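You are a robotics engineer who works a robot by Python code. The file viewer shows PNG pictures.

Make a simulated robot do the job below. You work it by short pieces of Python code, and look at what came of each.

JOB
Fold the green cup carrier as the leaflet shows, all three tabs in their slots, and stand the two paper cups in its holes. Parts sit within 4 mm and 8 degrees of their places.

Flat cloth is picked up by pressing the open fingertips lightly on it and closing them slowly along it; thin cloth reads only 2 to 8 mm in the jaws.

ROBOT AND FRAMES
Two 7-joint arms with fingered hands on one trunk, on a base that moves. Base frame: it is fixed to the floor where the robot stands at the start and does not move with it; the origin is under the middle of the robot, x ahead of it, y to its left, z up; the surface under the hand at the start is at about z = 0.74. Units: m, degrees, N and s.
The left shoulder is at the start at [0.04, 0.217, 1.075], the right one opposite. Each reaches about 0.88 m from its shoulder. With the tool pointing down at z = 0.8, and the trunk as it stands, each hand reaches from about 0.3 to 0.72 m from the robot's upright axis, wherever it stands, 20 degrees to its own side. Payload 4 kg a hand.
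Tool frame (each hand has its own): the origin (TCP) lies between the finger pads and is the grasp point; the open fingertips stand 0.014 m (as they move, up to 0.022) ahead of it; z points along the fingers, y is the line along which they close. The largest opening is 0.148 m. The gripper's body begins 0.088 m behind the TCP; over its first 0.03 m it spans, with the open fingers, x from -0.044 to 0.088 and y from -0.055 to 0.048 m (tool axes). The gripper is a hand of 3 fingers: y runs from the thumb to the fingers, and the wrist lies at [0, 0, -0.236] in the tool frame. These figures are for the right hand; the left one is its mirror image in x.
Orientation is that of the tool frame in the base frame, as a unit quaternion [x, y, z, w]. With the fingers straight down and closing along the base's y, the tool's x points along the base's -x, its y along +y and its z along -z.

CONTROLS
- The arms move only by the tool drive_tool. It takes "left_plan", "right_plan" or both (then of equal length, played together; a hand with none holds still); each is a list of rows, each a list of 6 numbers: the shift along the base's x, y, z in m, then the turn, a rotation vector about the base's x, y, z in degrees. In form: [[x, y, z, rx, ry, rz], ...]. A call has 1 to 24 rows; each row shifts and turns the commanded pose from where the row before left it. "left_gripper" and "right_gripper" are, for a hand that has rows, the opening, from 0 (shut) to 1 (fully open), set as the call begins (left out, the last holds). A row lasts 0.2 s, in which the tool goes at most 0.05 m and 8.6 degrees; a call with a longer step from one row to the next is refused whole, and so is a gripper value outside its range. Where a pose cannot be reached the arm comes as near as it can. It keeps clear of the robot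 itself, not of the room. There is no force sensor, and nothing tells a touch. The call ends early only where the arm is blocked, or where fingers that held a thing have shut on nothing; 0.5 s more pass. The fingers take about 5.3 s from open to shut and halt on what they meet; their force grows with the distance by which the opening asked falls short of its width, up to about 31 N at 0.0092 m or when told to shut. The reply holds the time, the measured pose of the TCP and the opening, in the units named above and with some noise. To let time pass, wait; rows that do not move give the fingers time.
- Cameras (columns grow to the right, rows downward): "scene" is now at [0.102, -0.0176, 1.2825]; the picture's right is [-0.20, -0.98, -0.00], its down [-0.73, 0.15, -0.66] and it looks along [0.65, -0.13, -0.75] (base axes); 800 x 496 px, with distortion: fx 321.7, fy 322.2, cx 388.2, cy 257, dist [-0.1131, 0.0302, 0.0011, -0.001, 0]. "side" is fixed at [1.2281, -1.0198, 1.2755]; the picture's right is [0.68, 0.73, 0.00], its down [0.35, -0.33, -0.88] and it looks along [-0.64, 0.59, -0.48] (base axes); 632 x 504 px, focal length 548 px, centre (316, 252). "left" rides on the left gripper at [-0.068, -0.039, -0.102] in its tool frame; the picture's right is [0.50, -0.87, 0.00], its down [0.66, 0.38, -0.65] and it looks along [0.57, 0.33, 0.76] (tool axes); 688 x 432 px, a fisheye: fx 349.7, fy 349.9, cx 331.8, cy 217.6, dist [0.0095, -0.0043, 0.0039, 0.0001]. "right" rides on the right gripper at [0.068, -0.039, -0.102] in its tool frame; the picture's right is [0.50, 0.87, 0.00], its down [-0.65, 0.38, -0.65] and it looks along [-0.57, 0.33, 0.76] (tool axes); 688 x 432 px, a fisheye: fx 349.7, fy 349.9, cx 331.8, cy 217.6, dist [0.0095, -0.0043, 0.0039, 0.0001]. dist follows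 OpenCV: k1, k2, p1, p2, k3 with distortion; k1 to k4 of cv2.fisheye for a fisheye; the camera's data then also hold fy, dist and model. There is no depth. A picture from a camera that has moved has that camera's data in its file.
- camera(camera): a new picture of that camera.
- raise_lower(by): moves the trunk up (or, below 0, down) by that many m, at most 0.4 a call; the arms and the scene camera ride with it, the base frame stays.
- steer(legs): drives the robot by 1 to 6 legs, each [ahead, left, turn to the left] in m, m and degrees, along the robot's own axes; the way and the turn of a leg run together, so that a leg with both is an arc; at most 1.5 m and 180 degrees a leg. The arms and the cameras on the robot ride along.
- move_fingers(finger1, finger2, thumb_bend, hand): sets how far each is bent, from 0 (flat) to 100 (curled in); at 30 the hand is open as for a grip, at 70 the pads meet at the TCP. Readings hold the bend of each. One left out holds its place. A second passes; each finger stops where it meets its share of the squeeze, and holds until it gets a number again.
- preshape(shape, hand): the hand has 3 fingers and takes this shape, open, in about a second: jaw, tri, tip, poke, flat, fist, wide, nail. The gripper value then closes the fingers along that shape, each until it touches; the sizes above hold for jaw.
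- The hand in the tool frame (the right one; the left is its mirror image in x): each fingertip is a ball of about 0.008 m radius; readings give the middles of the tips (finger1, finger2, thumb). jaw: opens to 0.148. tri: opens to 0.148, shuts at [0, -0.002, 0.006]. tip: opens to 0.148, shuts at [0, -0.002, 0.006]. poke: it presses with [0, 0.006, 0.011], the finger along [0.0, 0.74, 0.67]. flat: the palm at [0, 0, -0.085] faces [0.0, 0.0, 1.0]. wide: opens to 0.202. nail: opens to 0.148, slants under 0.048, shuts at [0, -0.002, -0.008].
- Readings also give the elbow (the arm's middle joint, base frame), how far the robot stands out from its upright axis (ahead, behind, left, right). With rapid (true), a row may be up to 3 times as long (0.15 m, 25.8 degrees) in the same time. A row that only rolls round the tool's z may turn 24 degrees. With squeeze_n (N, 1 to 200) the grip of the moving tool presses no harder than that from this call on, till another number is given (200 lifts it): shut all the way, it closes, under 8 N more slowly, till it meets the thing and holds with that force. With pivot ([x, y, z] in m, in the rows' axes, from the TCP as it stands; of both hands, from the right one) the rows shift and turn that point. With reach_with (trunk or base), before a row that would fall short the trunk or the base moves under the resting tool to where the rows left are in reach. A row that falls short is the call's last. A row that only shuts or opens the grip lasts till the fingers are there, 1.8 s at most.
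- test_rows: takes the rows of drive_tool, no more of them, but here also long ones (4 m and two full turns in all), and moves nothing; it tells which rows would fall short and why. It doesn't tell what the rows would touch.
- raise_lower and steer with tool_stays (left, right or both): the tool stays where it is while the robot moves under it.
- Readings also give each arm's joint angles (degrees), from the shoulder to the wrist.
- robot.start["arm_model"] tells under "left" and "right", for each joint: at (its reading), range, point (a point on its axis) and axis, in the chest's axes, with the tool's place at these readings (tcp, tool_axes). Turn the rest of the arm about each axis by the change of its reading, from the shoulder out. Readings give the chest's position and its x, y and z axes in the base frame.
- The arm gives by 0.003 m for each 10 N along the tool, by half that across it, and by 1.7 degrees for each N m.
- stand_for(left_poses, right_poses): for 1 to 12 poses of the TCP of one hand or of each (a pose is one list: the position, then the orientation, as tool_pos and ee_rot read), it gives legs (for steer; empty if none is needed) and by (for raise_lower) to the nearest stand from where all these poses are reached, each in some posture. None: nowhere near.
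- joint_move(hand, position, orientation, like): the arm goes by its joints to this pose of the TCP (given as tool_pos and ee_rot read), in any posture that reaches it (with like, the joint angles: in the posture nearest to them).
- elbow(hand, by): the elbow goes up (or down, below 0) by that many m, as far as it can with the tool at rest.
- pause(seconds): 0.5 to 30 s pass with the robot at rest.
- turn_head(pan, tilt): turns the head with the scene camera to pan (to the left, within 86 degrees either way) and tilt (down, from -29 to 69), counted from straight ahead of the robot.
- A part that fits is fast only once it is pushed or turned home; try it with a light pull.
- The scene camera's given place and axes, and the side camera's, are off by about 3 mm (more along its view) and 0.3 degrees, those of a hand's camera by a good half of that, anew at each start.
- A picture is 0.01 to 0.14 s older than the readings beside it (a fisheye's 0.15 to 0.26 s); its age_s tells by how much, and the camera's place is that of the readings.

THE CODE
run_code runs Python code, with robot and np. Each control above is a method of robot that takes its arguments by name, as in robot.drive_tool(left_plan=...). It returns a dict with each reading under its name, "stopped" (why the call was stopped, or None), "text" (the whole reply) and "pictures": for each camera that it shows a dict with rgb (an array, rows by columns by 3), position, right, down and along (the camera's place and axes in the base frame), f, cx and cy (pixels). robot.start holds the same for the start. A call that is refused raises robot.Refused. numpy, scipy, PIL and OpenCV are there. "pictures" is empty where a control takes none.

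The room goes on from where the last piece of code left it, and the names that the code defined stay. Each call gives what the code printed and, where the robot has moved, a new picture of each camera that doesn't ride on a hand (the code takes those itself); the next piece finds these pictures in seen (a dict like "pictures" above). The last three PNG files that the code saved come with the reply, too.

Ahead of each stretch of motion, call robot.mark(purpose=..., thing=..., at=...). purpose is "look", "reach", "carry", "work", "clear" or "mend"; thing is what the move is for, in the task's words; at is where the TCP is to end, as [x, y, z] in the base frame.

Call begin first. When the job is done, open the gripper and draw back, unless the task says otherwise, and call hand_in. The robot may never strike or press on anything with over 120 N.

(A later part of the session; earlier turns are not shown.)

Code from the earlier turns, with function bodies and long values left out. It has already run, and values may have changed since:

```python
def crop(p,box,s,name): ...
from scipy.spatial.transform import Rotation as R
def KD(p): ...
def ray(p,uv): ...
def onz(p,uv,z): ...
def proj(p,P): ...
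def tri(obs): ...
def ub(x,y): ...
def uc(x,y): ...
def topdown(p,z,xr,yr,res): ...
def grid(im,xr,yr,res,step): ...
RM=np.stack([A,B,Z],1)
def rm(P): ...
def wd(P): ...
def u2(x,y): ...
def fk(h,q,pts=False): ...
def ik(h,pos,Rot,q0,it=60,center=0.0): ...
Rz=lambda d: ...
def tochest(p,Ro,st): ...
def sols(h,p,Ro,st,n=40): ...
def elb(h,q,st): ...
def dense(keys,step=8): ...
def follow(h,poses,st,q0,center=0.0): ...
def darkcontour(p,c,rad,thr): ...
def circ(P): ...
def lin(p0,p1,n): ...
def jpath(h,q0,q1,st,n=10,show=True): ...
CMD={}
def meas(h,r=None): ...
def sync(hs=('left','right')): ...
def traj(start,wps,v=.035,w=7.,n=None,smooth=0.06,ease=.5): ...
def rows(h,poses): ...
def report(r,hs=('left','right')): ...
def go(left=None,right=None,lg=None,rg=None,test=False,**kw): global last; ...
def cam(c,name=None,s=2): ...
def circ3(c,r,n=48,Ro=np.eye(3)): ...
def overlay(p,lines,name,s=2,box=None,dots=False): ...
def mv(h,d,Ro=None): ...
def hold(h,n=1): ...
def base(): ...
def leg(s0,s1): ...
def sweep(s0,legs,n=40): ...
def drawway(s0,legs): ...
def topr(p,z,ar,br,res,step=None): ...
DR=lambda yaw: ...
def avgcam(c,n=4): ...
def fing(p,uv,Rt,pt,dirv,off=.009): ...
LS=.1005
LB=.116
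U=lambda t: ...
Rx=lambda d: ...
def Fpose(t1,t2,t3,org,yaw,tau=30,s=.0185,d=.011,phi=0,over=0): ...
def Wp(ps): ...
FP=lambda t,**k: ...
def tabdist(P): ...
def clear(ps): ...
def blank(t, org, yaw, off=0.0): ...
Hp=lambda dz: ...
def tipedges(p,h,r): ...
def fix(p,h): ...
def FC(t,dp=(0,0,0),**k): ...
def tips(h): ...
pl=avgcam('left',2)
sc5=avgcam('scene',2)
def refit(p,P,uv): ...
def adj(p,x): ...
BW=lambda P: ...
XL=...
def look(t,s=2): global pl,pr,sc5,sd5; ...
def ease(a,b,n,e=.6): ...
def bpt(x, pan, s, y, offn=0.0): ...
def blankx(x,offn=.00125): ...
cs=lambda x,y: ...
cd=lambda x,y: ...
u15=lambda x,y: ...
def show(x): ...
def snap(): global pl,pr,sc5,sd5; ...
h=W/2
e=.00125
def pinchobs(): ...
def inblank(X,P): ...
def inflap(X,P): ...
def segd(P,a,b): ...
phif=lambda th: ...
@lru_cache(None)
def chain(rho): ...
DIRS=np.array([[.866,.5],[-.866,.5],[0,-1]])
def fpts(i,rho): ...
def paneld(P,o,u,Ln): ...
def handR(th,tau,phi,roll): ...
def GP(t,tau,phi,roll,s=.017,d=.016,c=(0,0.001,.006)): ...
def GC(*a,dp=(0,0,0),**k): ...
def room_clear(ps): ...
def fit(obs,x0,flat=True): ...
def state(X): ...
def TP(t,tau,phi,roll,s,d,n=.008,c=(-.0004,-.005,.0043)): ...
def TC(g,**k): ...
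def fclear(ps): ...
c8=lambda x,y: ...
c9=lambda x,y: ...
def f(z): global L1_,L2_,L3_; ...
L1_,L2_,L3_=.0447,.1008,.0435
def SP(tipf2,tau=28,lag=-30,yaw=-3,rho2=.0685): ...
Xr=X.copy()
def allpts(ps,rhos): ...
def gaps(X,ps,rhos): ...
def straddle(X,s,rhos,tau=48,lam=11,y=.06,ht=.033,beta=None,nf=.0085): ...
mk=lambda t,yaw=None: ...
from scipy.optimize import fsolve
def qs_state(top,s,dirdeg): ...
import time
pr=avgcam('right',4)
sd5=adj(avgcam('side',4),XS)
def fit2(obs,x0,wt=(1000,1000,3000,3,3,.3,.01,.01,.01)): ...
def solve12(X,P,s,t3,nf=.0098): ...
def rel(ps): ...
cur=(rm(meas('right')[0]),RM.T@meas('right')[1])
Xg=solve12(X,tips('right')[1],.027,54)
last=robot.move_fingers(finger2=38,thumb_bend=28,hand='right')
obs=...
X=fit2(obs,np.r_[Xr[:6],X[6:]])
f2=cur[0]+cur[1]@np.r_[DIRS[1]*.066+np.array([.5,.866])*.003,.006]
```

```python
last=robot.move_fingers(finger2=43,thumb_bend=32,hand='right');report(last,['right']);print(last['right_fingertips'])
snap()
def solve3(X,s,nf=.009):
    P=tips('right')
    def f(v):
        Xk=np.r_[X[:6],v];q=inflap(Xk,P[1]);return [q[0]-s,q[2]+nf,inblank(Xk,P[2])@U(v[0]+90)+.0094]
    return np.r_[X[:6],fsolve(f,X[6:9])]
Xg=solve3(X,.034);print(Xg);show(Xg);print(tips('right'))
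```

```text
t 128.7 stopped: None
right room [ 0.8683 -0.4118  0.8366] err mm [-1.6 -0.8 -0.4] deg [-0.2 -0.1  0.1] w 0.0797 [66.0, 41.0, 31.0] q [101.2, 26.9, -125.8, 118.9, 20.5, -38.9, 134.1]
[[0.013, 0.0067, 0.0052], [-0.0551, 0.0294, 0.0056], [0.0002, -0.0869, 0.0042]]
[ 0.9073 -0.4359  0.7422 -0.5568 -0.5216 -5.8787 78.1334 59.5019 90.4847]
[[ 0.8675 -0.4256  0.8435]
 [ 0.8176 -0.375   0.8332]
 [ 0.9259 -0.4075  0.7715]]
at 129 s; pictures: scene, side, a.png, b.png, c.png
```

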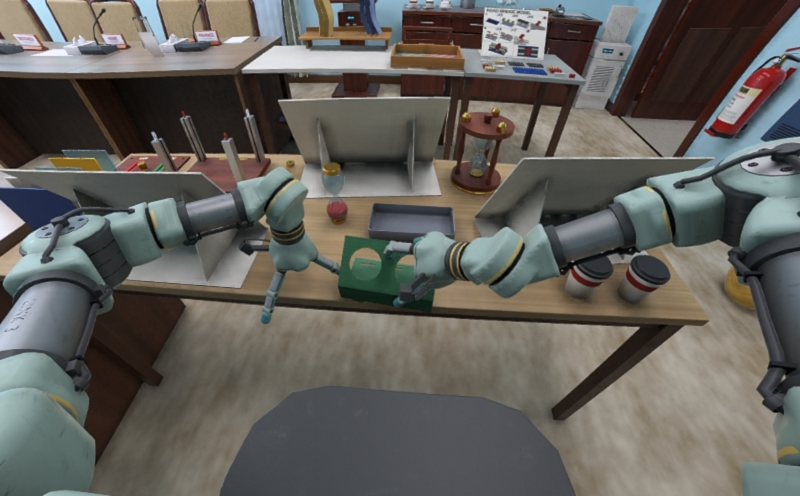

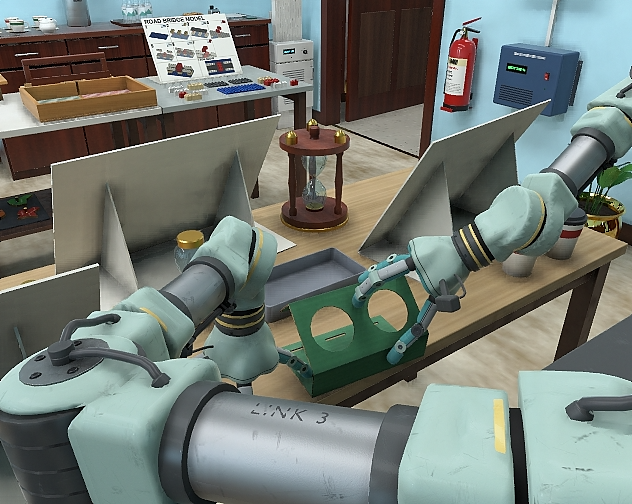

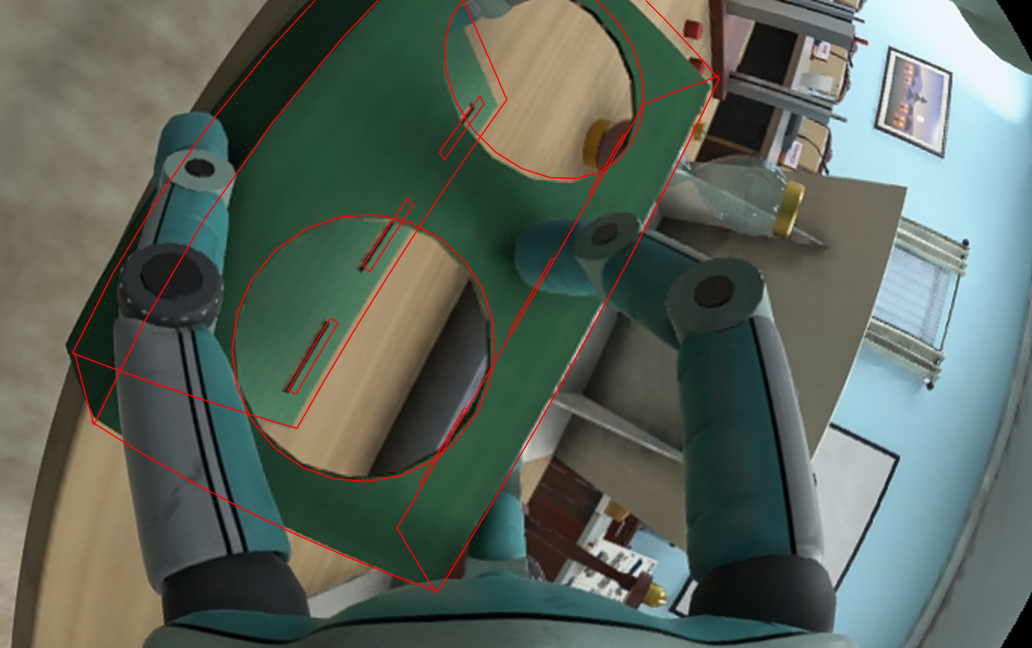

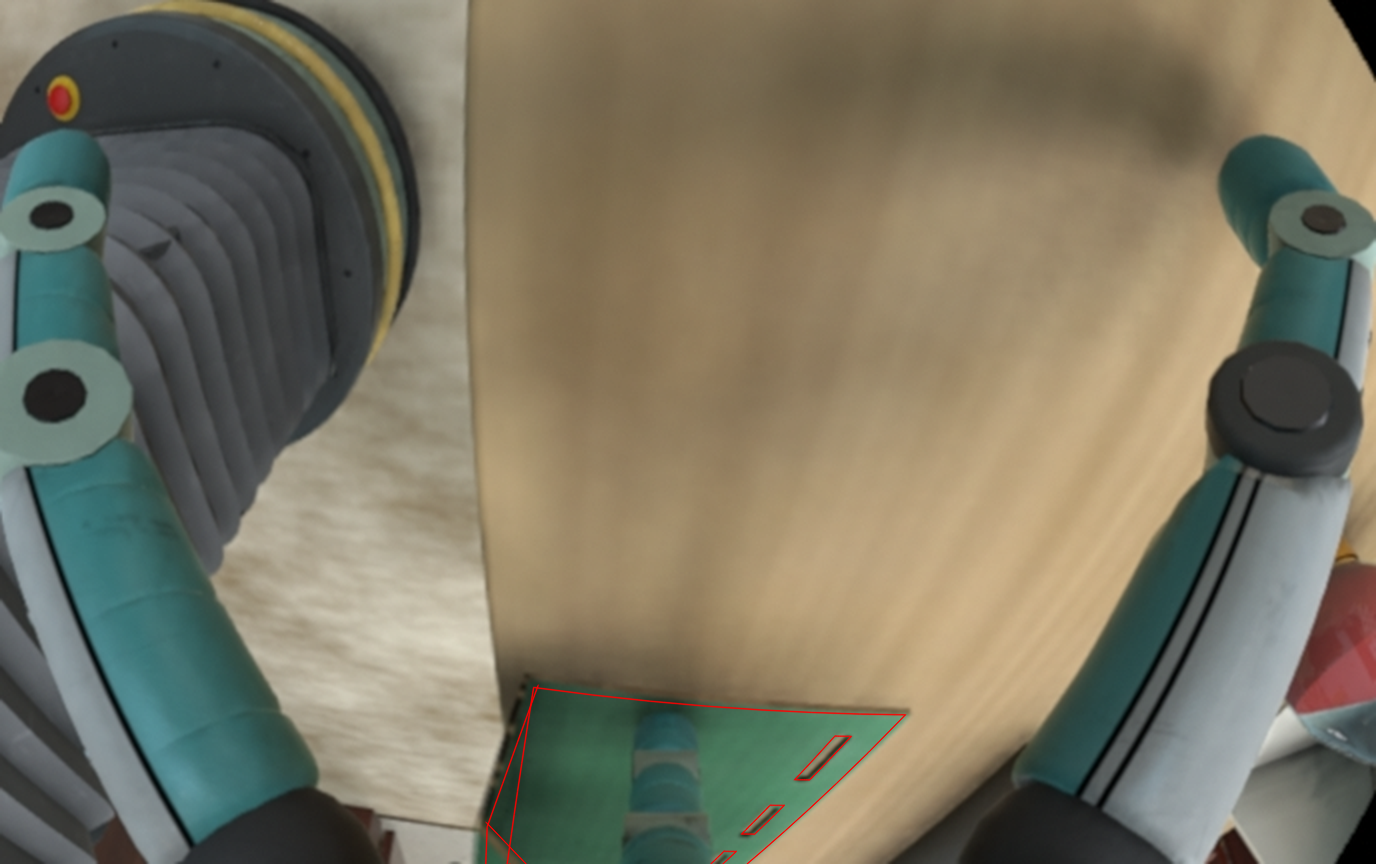

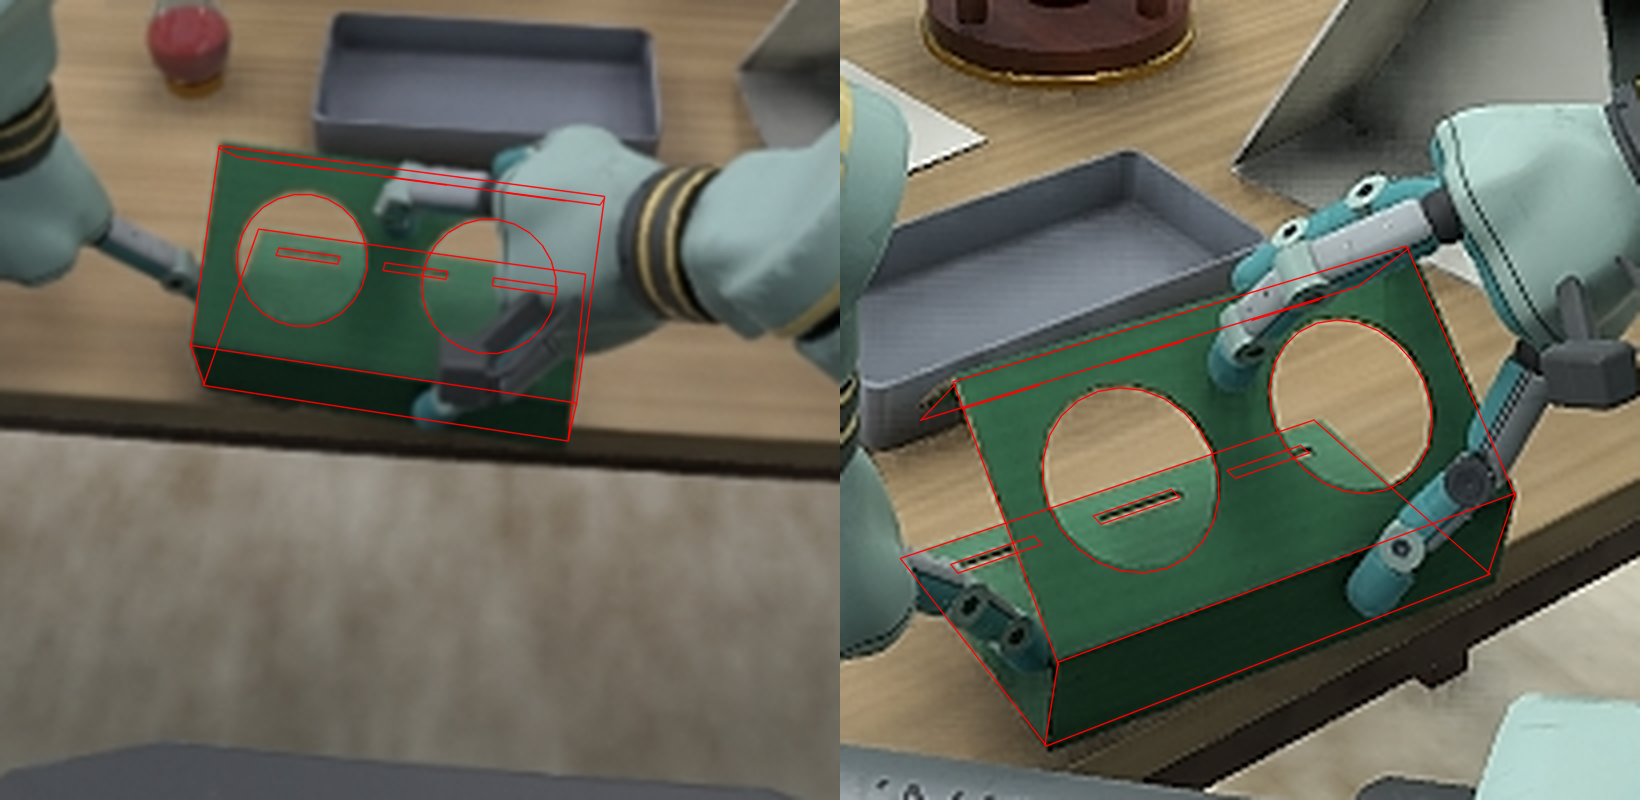

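```python
obs=[(pr,(3,0,h,-e),u15(435,588)),(pr,(3,0,-h,-e),u15(709,82)),(pr,(2,0,h,-e),u15(91,419)),(pr,(1,0,h,-e),u15(66,350)),(pr,(0,-LB,h,e),u15(291,426)),(pr,(0,-LB,-h,e),u15(496,100)),
(sd5,(3,0,-h,-e),cd(956,381)),(sd5,(3,L3_,-h,-e),cd(919,405)),(sd5,(2,0,-h,-e),cd(1056,663)),(sd5,(1,0,-h,-e),cd(1047,750)),(sd5,(2,0,h,-e),cd(1514,493)),(sd5,(3,0,h,-e),cd(1408,246)),
(sc5,(3,0,-h,-e),cs(218,148)),(pl,(0,-LB,-h,e),u2(908,713)),(pl,(2,0,-h,-e),u2(478,818)),(pl,(1,0,-h,-e),u2(527,681))]
X=fit2(obs,np.r_[Xr[:6],Xg[6:]]);state(X)
def topframe(X):
    Rb=R.from_euler('xyz',X[3:6],degrees=True).as_matrix();th=X[6]+X[7]
    return bpt(X,2,0,0),Rb@np.stack([U(th),[0,1,0],U(th+90)],1)
def curpose(h='right'):
    p,Ro=meas(h);return rm(p),RM.T@Ro
def intop(X,ps):
    o,T=topframe(X);return T.T@(ps[0]-o),T.T@ps[1]
def fromtop(X,g,du=0):
    o,T=topframe(X);return o+T@(g[0]+[du,0,0]),T@g[1]
cur=curpose();G=intop(X,cur);o,T=topframe(X);print(np.linalg.det(T),((tips('right')-o)@T).round(4))
def Xof(t1,top,t3=90,X=X):return np.r_[X[:6],t1,top-t1,t3]
n=10;pathB=[]
for k in range(1,n+1):
    u=k/n;u=.5*u+.5*(3*u*u-2*u**3)
    Xk=Xof(X[6]+(89-X[6])*u,X[6]+X[7]+(173-X[6]-X[7])*u)
    p=fromtop(Xk,G,-.0015*u);pathB.append(p);print(Xk[6:8].round(1),p[0],room_clear(p))
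print(inblank(Xk,bpt(Xk,3,L3_+.0025,0)))
go(right=[rel(p) for p in pathB]+[rel(fromtop(Xof(90,183),G))],test=True)
```

```text
fit [ 0.908  -0.4362  0.7421 -0.4498 -0.8405 -6.3086 77.6617 61.6973 82.9361] res mm [ 0.4  0.4  2.4  0.  -2.   0.5 -0.6 -1.   1.   0.8  4.3 -0.2 -2.1 -0.  -2.4  0.3  1.2  0.7  0.   0.7  2.4  1.4 -1.3  0.2  1.2 -1.9 -1.5 -0.1  0.
  2.1  0.8 -0.2]
[-0.0151  0.0902  0.0235]
[ 0.0319  0.0454 -0.0069]
[-0.0069  0.0652  0.1143]
thumb-top gap -0.0025852049369739487 tab tip [-0.101  -0.      0.0784]
1.0000000000000007 [[ 0.0756  0.0053 -0.0121]
 [ 0.1116  0.0501  0.0308]
 [-0.0134  0.0303  0.0072]]
[78.4 63.1] [ 0.866  -0.4115  0.8347] {'wrist': 200, 'palm': 97, 'cam': 161, 'k1': 79, 'k2': 73, 'strut': 254, 'cup': 237}
[79.4 65.1] [ 0.8629 -0.4112  0.832 ] {'wrist': 199, 'palm': 96, 'cam': 161, 'k1': 78, 'k2': 71, 'strut': 245, 'cup': 233}
[80.6 67.5] [ 0.8593 -0.4108  0.8285] {'wrist': 198, 'palm': 95, 'cam': 161, 'k1': 78, 'k2': 69, 'strut': 234, 'cup': 228}
[81.9 70.1] [ 0.8557 -0.4105  0.8245] {'wrist': 197, 'palm': 94, 'cam': 161, 'k1': 77, 'k2': 67, 'strut': 221, 'cup': 223}
[83.3 72.8] [ 0.8522 -0.4101  0.82  ] {'wrist': 195, 'palm': 92, 'cam': 161, 'k1': 75, 'k2': 64, 'strut': 208, 'cup': 217}
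[84.7 75.6] [ 0.849  -0.4098  0.8154] {'wrist': 193, 'palm': 91, 'cam': 161, 'k1': 74, 'k2': 62, 'strut': 195, 'cup': 212}
[86.1 78.2] [ 0.8463 -0.4095  0.8109] {'wrist': 191, 'palm': 89, 'cam': 161, 'k1': 73, 'k2': 59, 'strut': 183, 'cup': 207}
[87.3 80.6] [ 0.8441 -0.4093  0.8067] {'wrist': 189, 'palm': 88, 'cam': 160, 'k1': 68, 'k2': 54, 'strut': 171, 'cup': 202}
[88.3 82.6] [ 0.8425 -0.4092  0.8031] {'wrist': 187, 'palm': 86, 'cam': 160, 'k1': 63, 'k2': 50, 'strut': 162, 'cup': 198}
[89. 84.] [ 0.8415 -0.4091  0.8005] {'wrist': 185, 'palm': 85, 'cam': 159, 'k1': 60, 'k2': 47, 'strut': 156, 'cup': 196}
[-0.1049 -0.      0.0113]
every row is in reach
right fingertips at the last pose, as now bent (base frame): [[0.769, -0.53, 0.794], [0.748, -0.479, 0.749], [0.861, -0.528, 0.78]]
at 129 s; pictures: scene, side
```

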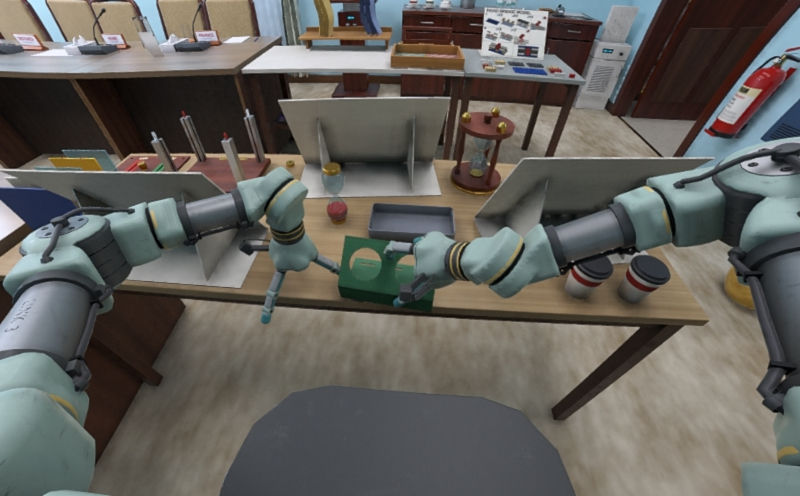

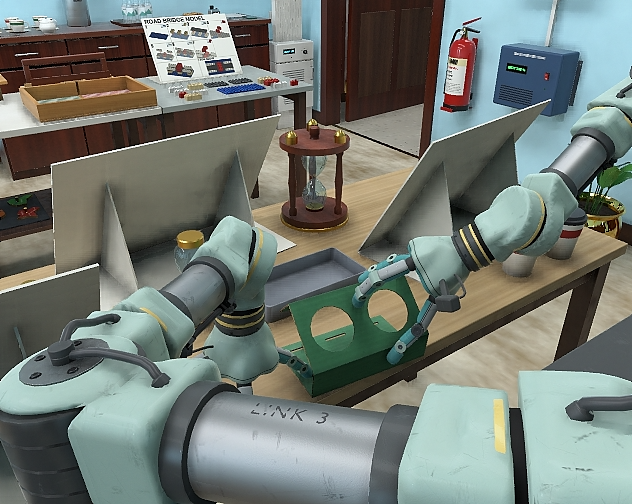

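```python
robot.mark(purpose='work',thing='green cup carrier',at=wd(pathB[-1][0]).tolist())
cmds=[rel(p) for p in pathB]
last=robot.move_fingers(thumb_bend=35,hand='right');report(last,['right']);print(last['right_fingertips'])
go(right=traj(CMD['right'],cmds,n=14,smooth=0));print(last['right_fingertips'])
snap();Xg=Xof(89,173,84);show(Xg);state(Xg)
```

```text
t 130.5 stopped: None
right room [ 0.8683 -0.4117  0.8365] err mm [-1.6 -0.7 -0.5] deg [ 0.1 -0.1  0.1] w 0.0745 [66.0, 41.0, 33.0] q [101.4, 26.8, -125.9, 118.9, 20.6, -38.7, 134.0]
[[0.0135, 0.0082, 0.0058], [-0.053, 0.0304, 0.0055], [0.0002, -0.0798, 0.006]]
t 133.9 stopped: None
right room [ 0.843  -0.4085  0.8013] err mm [-0.1 -0.3  0.3] deg [0.2 0.1 0. ] w 0.076 [66.0, 41.0, 36.0] q [110.3, 12.6, -147.1, 91.1, 22.8, 19.4, 138.6]
[[0.014, 0.0063, 0.0056], [-0.053, 0.0304, 0.0055], [-0.0001, -0.0843, 0.0032]]
[-0.0162  0.0905  0.0272]
[ 0.0289  0.0461 -0.0056]
[-0.0064  0.0639  0.1144]
thumb-top gap -0.0014114771660243882 tab tip [-0.1096 -0.      0.0122]
at 134 s; pictures: scene, side, a.png, b.png, c.png
```

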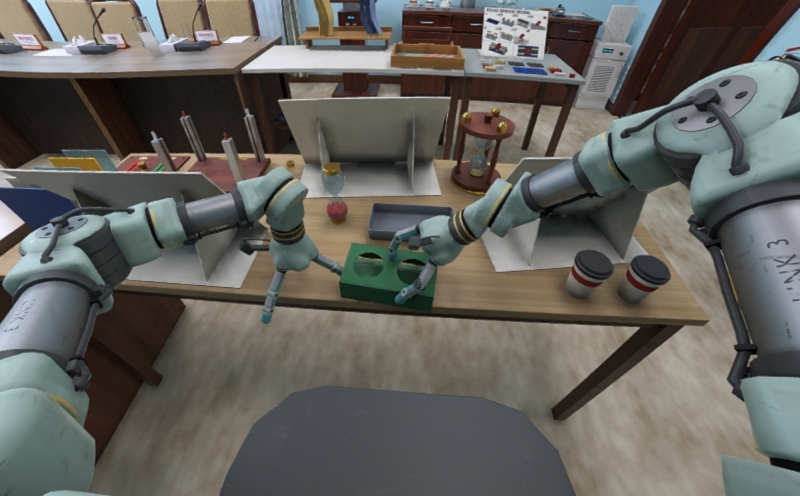

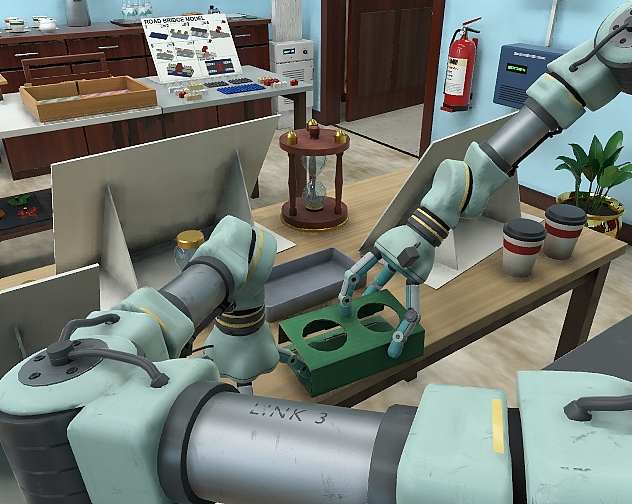

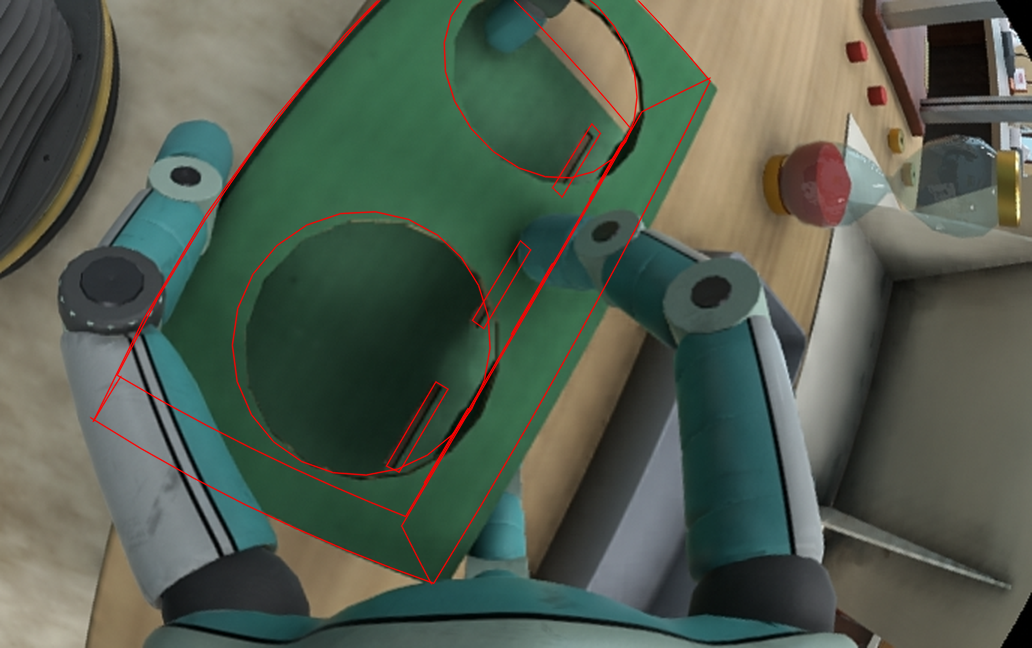

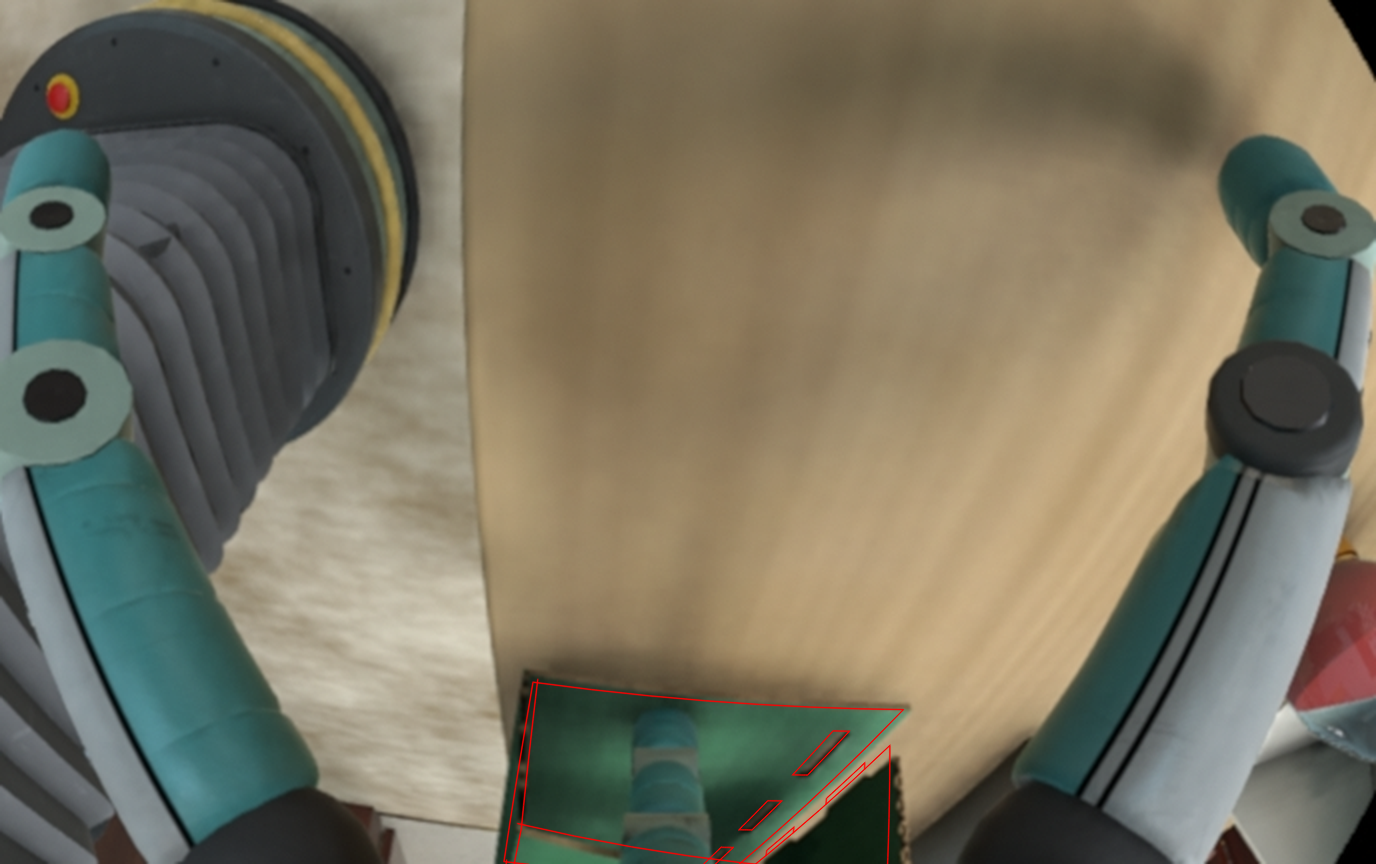

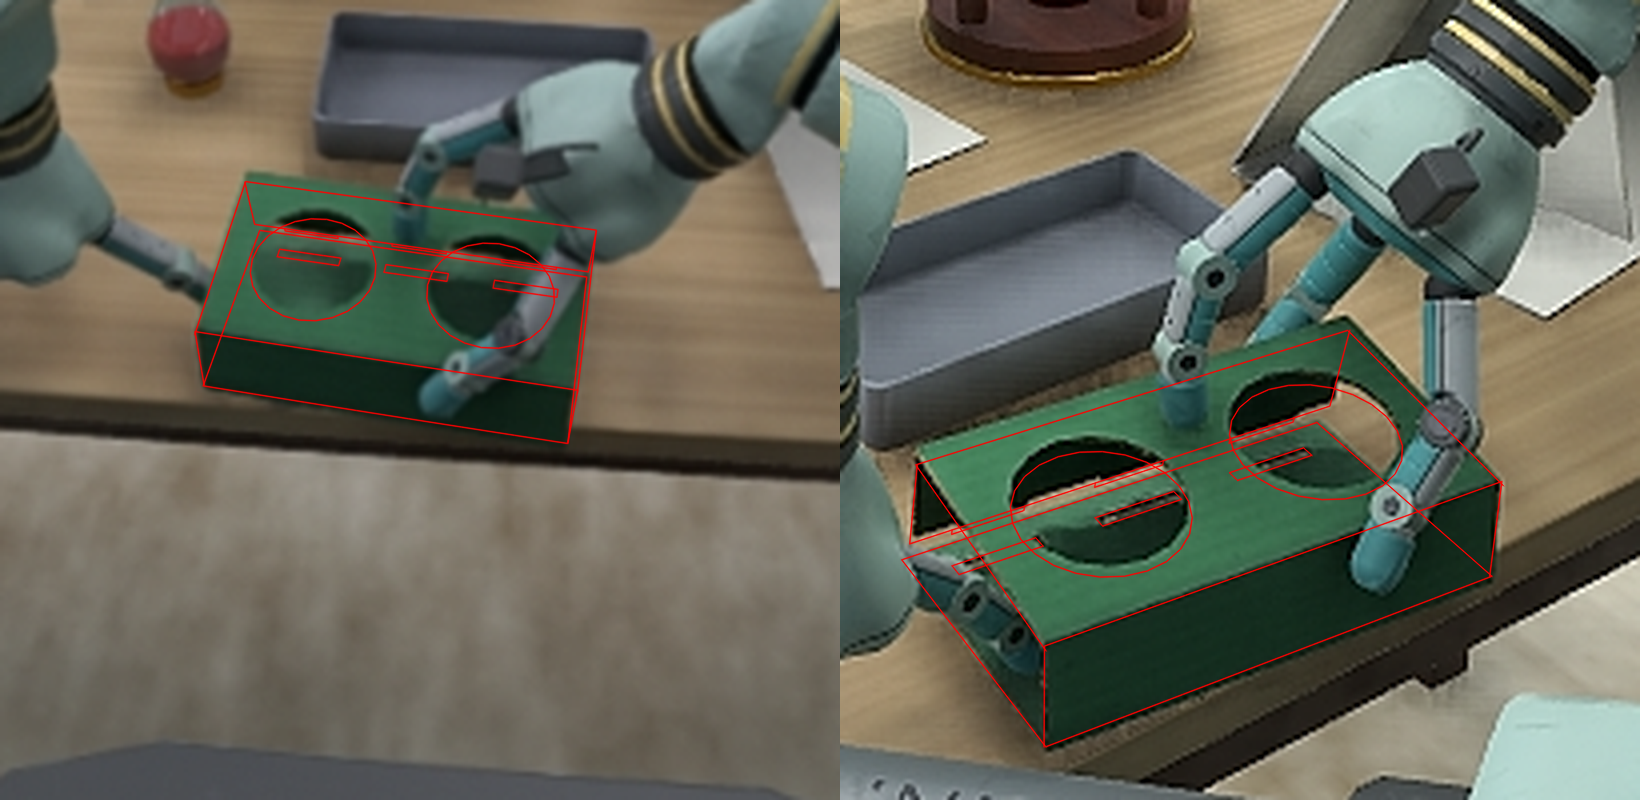

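```python
obs=[(pr,(3,0,-h,-e),u15(717,89)),(pr,(0,-LB,-h,e),u15(624,131)),
(sd5,(3,0,-h,-e),cd(918,452)),(sd5,(3,L3_,-h,-e),cd(911,537)),(sd5,(2,0,-h,-e),cd(1046,643)),(sd5,(1,0,-h,-e),cd(1047,750)),(sd5,(2,0,h,-e),cd(1502,478)),(sd5,(3,0,h,-e),cd(1347,317)),(sd5,(1,0,h,-e),cd(1495,577)),
(sc5,(3,0,-h,-e),cs(245,171)),(pl,(0,-LB,-h,e),u2(910,707)),(pl,(3,L3_,-h,-e),u2(902,757)),(pl,(1,0,-h,-e),u2(524,673))]
X=fit2(obs,np.r_[Xr[:6],90,80,84]);state(X);o,T=topframe(X);print(((tips('right')-o)@T).round(4))
pl=adj(avgcam('left',4),XL)
crop(pl,(240,320,490,432),6,'a.png');crop(sd5,(335,225,445,380),7,'b.png');crop(pr,(20,60,200,300),4,'c.png')
```

```text
fit [ 0.9083 -0.4358  0.7422 -0.1181 -0.6397 -6.6139 91.3306 80.33   87.2195] res mm [ 1.4 -1.4  2.7 -0.4 -1.7 -0.1 -1.1 -1.4 -0.7 -0.1  0.3  0.5  0.4 -0.2 -0.   0.2  0.2  1.   1.1  1.1 -2.6  1.2 -1.5 -1.2  1.5  1.1]
[-0.0128  0.0909  0.0292]
[ 0.0315  0.047  -0.0051]
[-0.0003  0.064   0.116 ]
thumb-top gap -0.0005076729056091439 tab tip [-0.1096  0.      0.0142]
[[ 0.071   0.0046 -0.0114]
 [ 0.1074  0.0485  0.0313]
 [-0.0151  0.0315  0.0053]]
at 134 s; pictures: a.png, b.png, c.png
```

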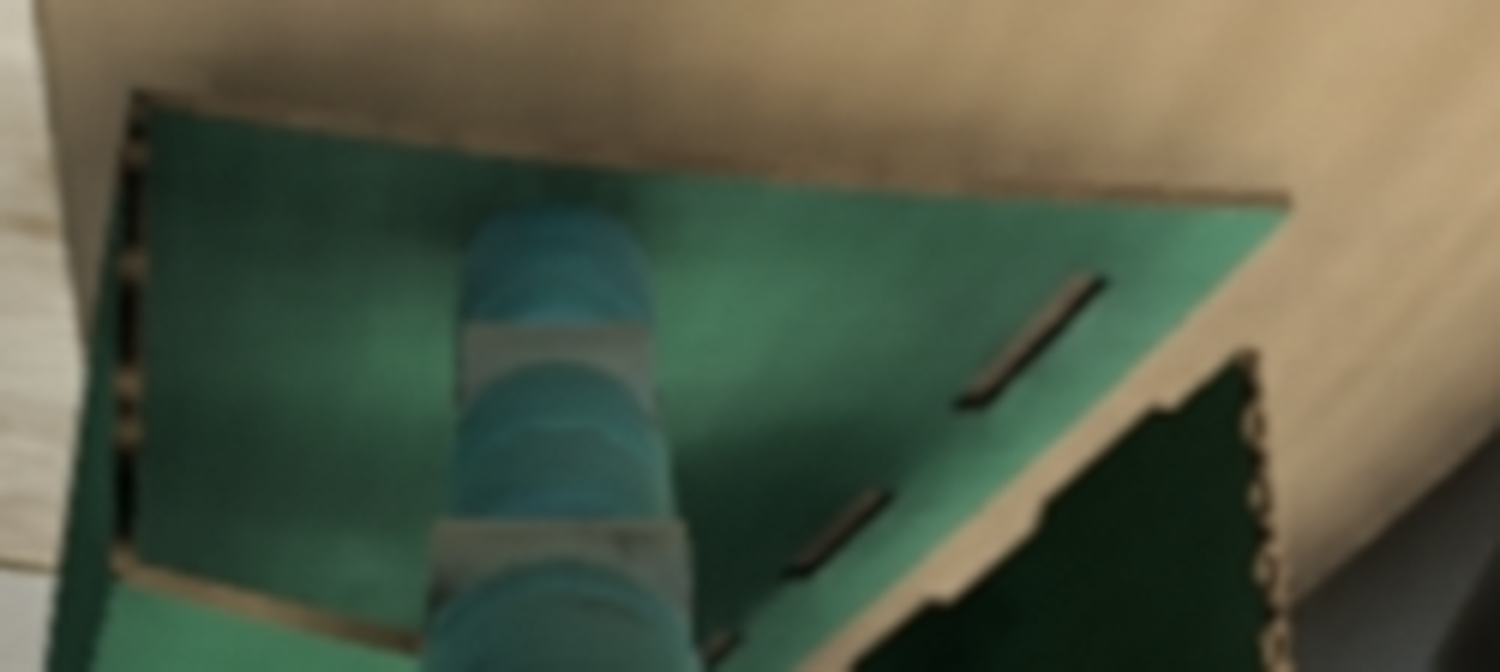

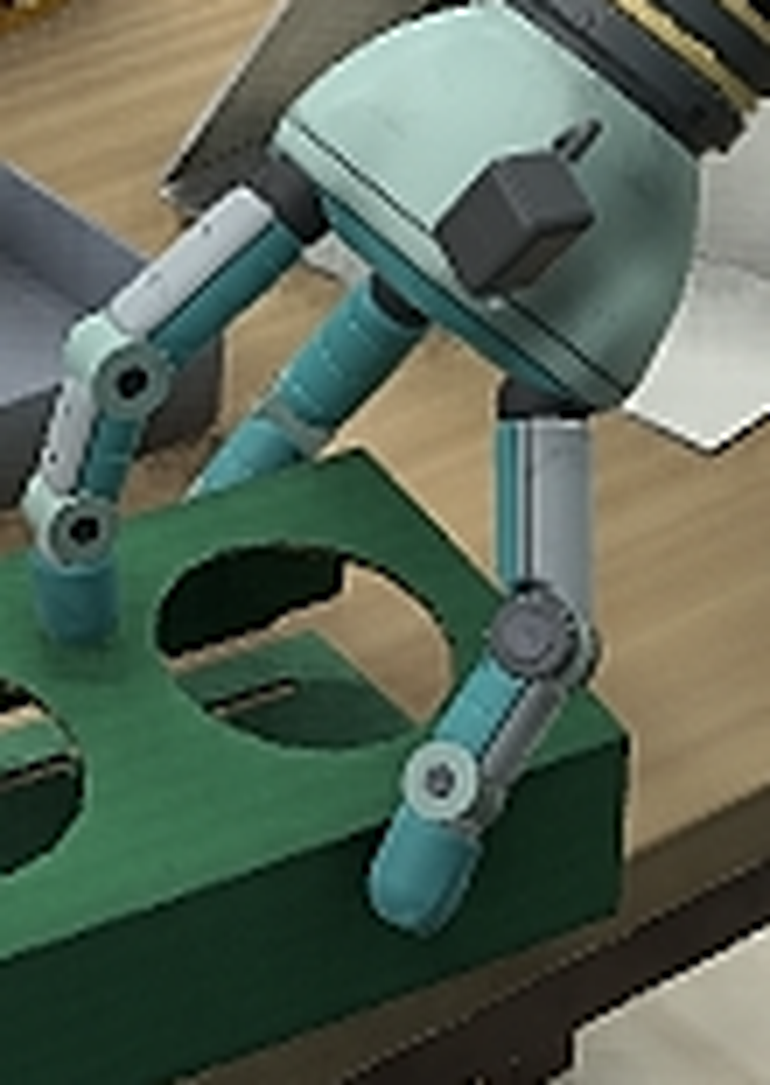

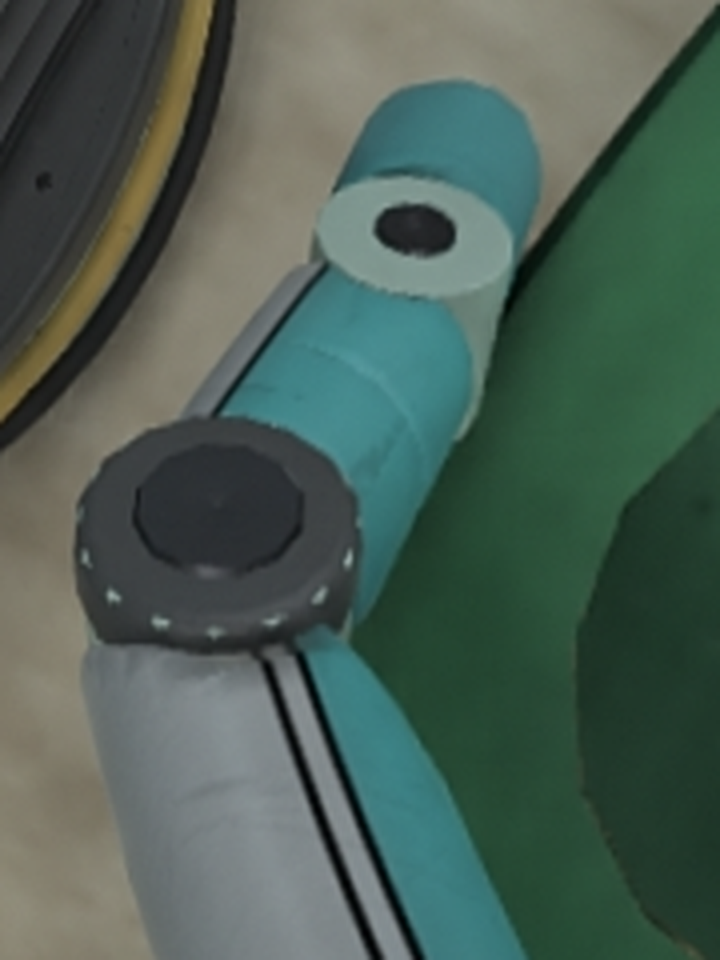

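```python
G=intop(X,curpose());top0=X[6]+X[7]
ps=[rel(fromtop(Xof(X[6]-1*u,top0+(176.5-top0)*u,90,X),G)) for u in (.2,.55,.85,1)]
robot.mark(purpose='work',thing='green cup carrier',at=ps[-1][0].tolist())
last=robot.move_fingers(finger2=45,hand='right');report(last,['right']);print(last['right_fingertips'])
go(right=ps);print(last['right_fingertips'])
snap();Xg=Xof(90.3,176.5,90,X);show(Xg);state(Xg)
overlay(pl,[],'b.png',6,(240,320,490,432))
```

```text
t 135.0 stopped: None
right room [ 0.8435 -0.4082  0.8012] err mm [0.4 0.1 0.2] deg [0.2 0.1 0. ] w 0.0753 [65.0, 46.0, 36.0] q [110.3, 12.6, -147.1, 91.2, 22.8, 19.3, 138.5]
[[0.0131, 0.0116, 0.0053], [-0.0457, 0.0261, 0.0074], [0.0002, -0.0792, 0.0051]]
t 136.2 stopped: None
right room [ 0.8402 -0.4084  0.7959] err mm [-2.7 -0.2  0.6] deg [0.2 0.3 0.1] w 0.0751 [66.0, 46.0, 36.0] q [109.0, 11.8, -147.2, 86.8, 14.4, 26.2, 146.1]
[[0.012, 0.0103, 0.0067], [-0.0457, 0.0261, 0.0074], [0.0001, -0.0784, 0.0049]]
[-0.0098  0.0911  0.0229]
[ 0.0278  0.053  -0.0038]
[0.0061 0.0663 0.1074]
thumb-top gap -0.00421559108355897 tab tip [-0.1037 -0.      0.0049]
at 136 s; pictures: scene, side, a.png, c.png, b.png
```

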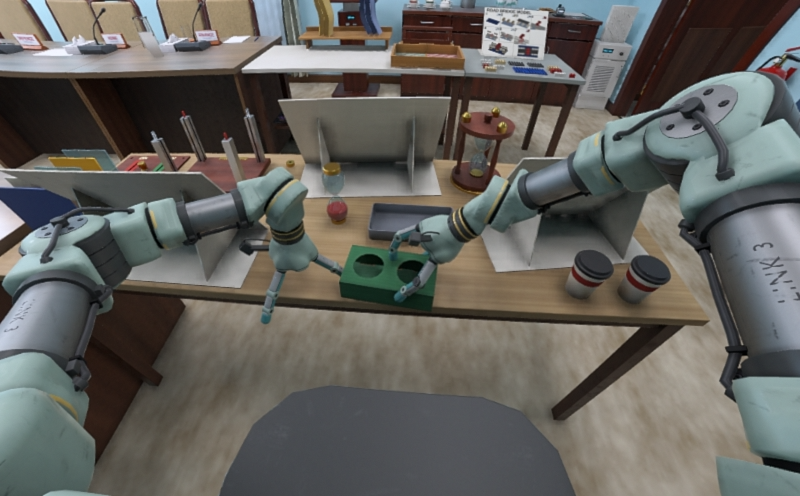

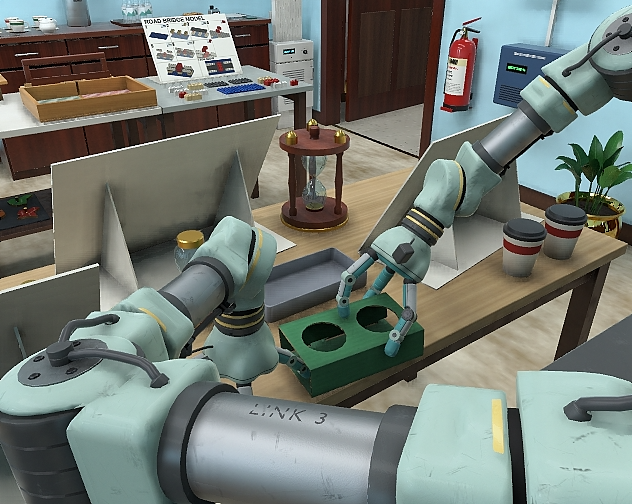

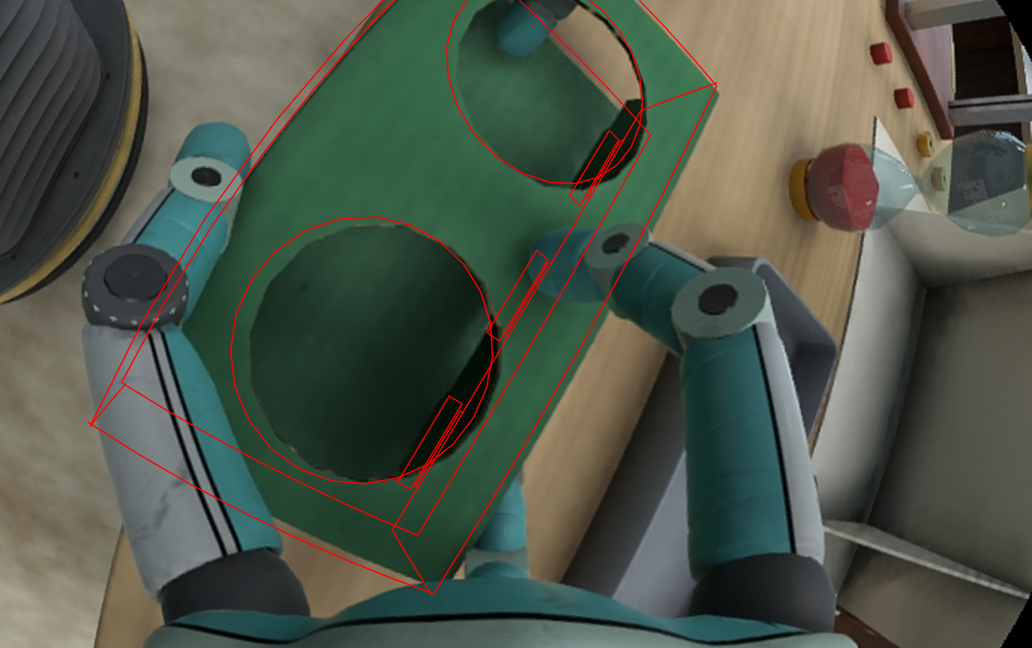

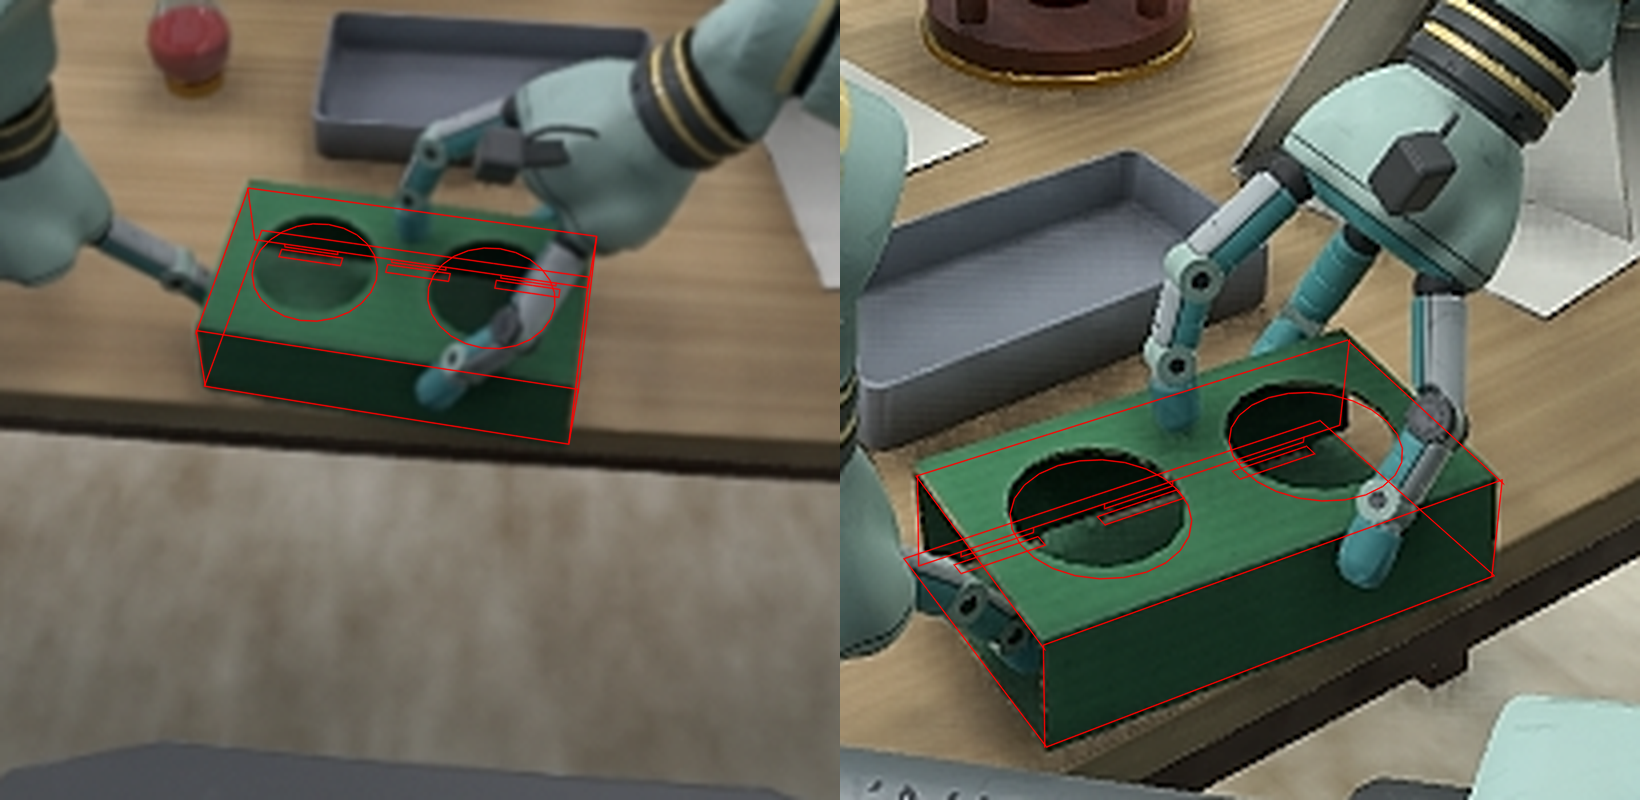

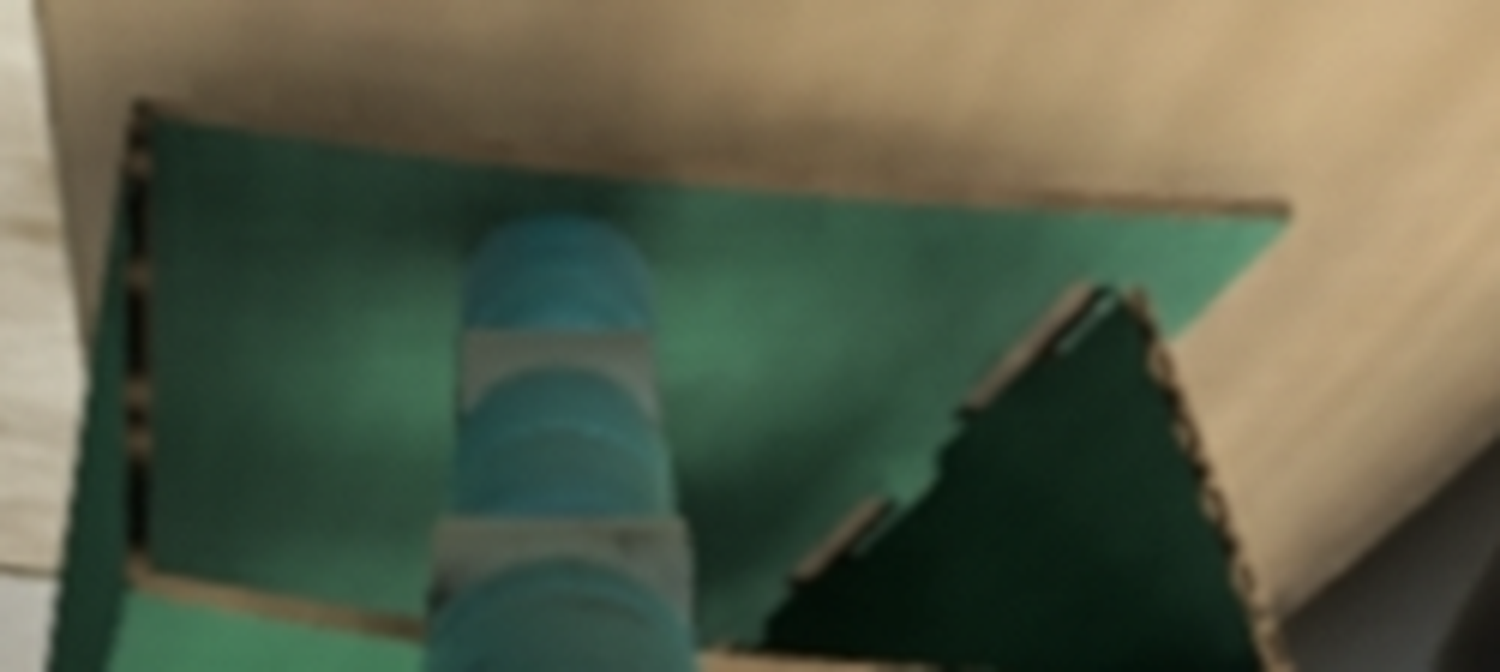

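```python
c6=lambda x,y:(240+(x+.5)/6-.5,320+(y+.5)/6-.5)
obs=[(pl,(0,-LB,-h,e),c6(1292,212)),(pl,(3,L3_,-h,0),c6(1133,290)),(pl,(1,0,-h,0),c6(142,110)),(pl,(2,0,-h,0),c6(138,572)),(pl,(0,-LS-.003,-.0623-.018,e),c6(1118,288)),(pl,(0,-LS+.003,-.0623+.018,e),c6(950,414)),
(pl,(3,L3_+.0025,-.0623+.016,e),c6(938,452)),(pl,(3,L3_+.0025,-.0623-.016,e),c6(1050,342)),
(pr,(3,0,-h,-e),u15(719,92)),(pr,(3,L3_,-h,e),u15(626,100)),
(sd5,(3,0,-h,-e),cd(915,467)),(sd5,(2,0,-h,-e),cd(1044,641)),(sd5,(1,0,-h,-e),cd(1047,749)),(sd5,(2,0,h,-e),cd(1496,475)),(sd5,(3,0,h,-e),cd(1341,330)),(sd5,(1,0,h,-e),cd(1494,575)),(sd5,(3,L3_,h,e),cd(1349,428))]
X=fit2(obs,np.r_[Xr[:6],92,84,103]);state(X);o,T=topframe(X);print(((tips('right')-o)@T).round(4))
overlay(pl,blankx(X),'b.png',6,(240,320,490,432))
```

```text
fit [  0.9073  -0.4355   0.7422   0.0392  -0.5623  -6.407   91.5387  84.4007 101.0317] res mm [-1.6  1.5 -0.2 -0.7  3.3  1.7  0.9  0.3 -0.2  0.2 -0.5  0.8 -0.1 -0.1 -0.4 -0.6  2.1 -1.   3.1 -0.5 -1.2  0.3 -0.4  0.3  0.2  0.6  1.8 -0.2  0.4
  0.3 -0.   0.7 -0.7  0.1]
[-0.0041  0.0909  0.026 ]
[ 0.0281  0.0528 -0.0069]
[0.0268 0.0665 0.1064]
thumb-top gap -0.0022248137886058577 tab tip [-0.0962 -0.      0.0062]
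[[ 0.0761  0.0046 -0.009 ]
 [ 0.1022  0.0427  0.0289]
 [-0.0087  0.029   0.006 ]]
at 136 s; pictures: b.png
```

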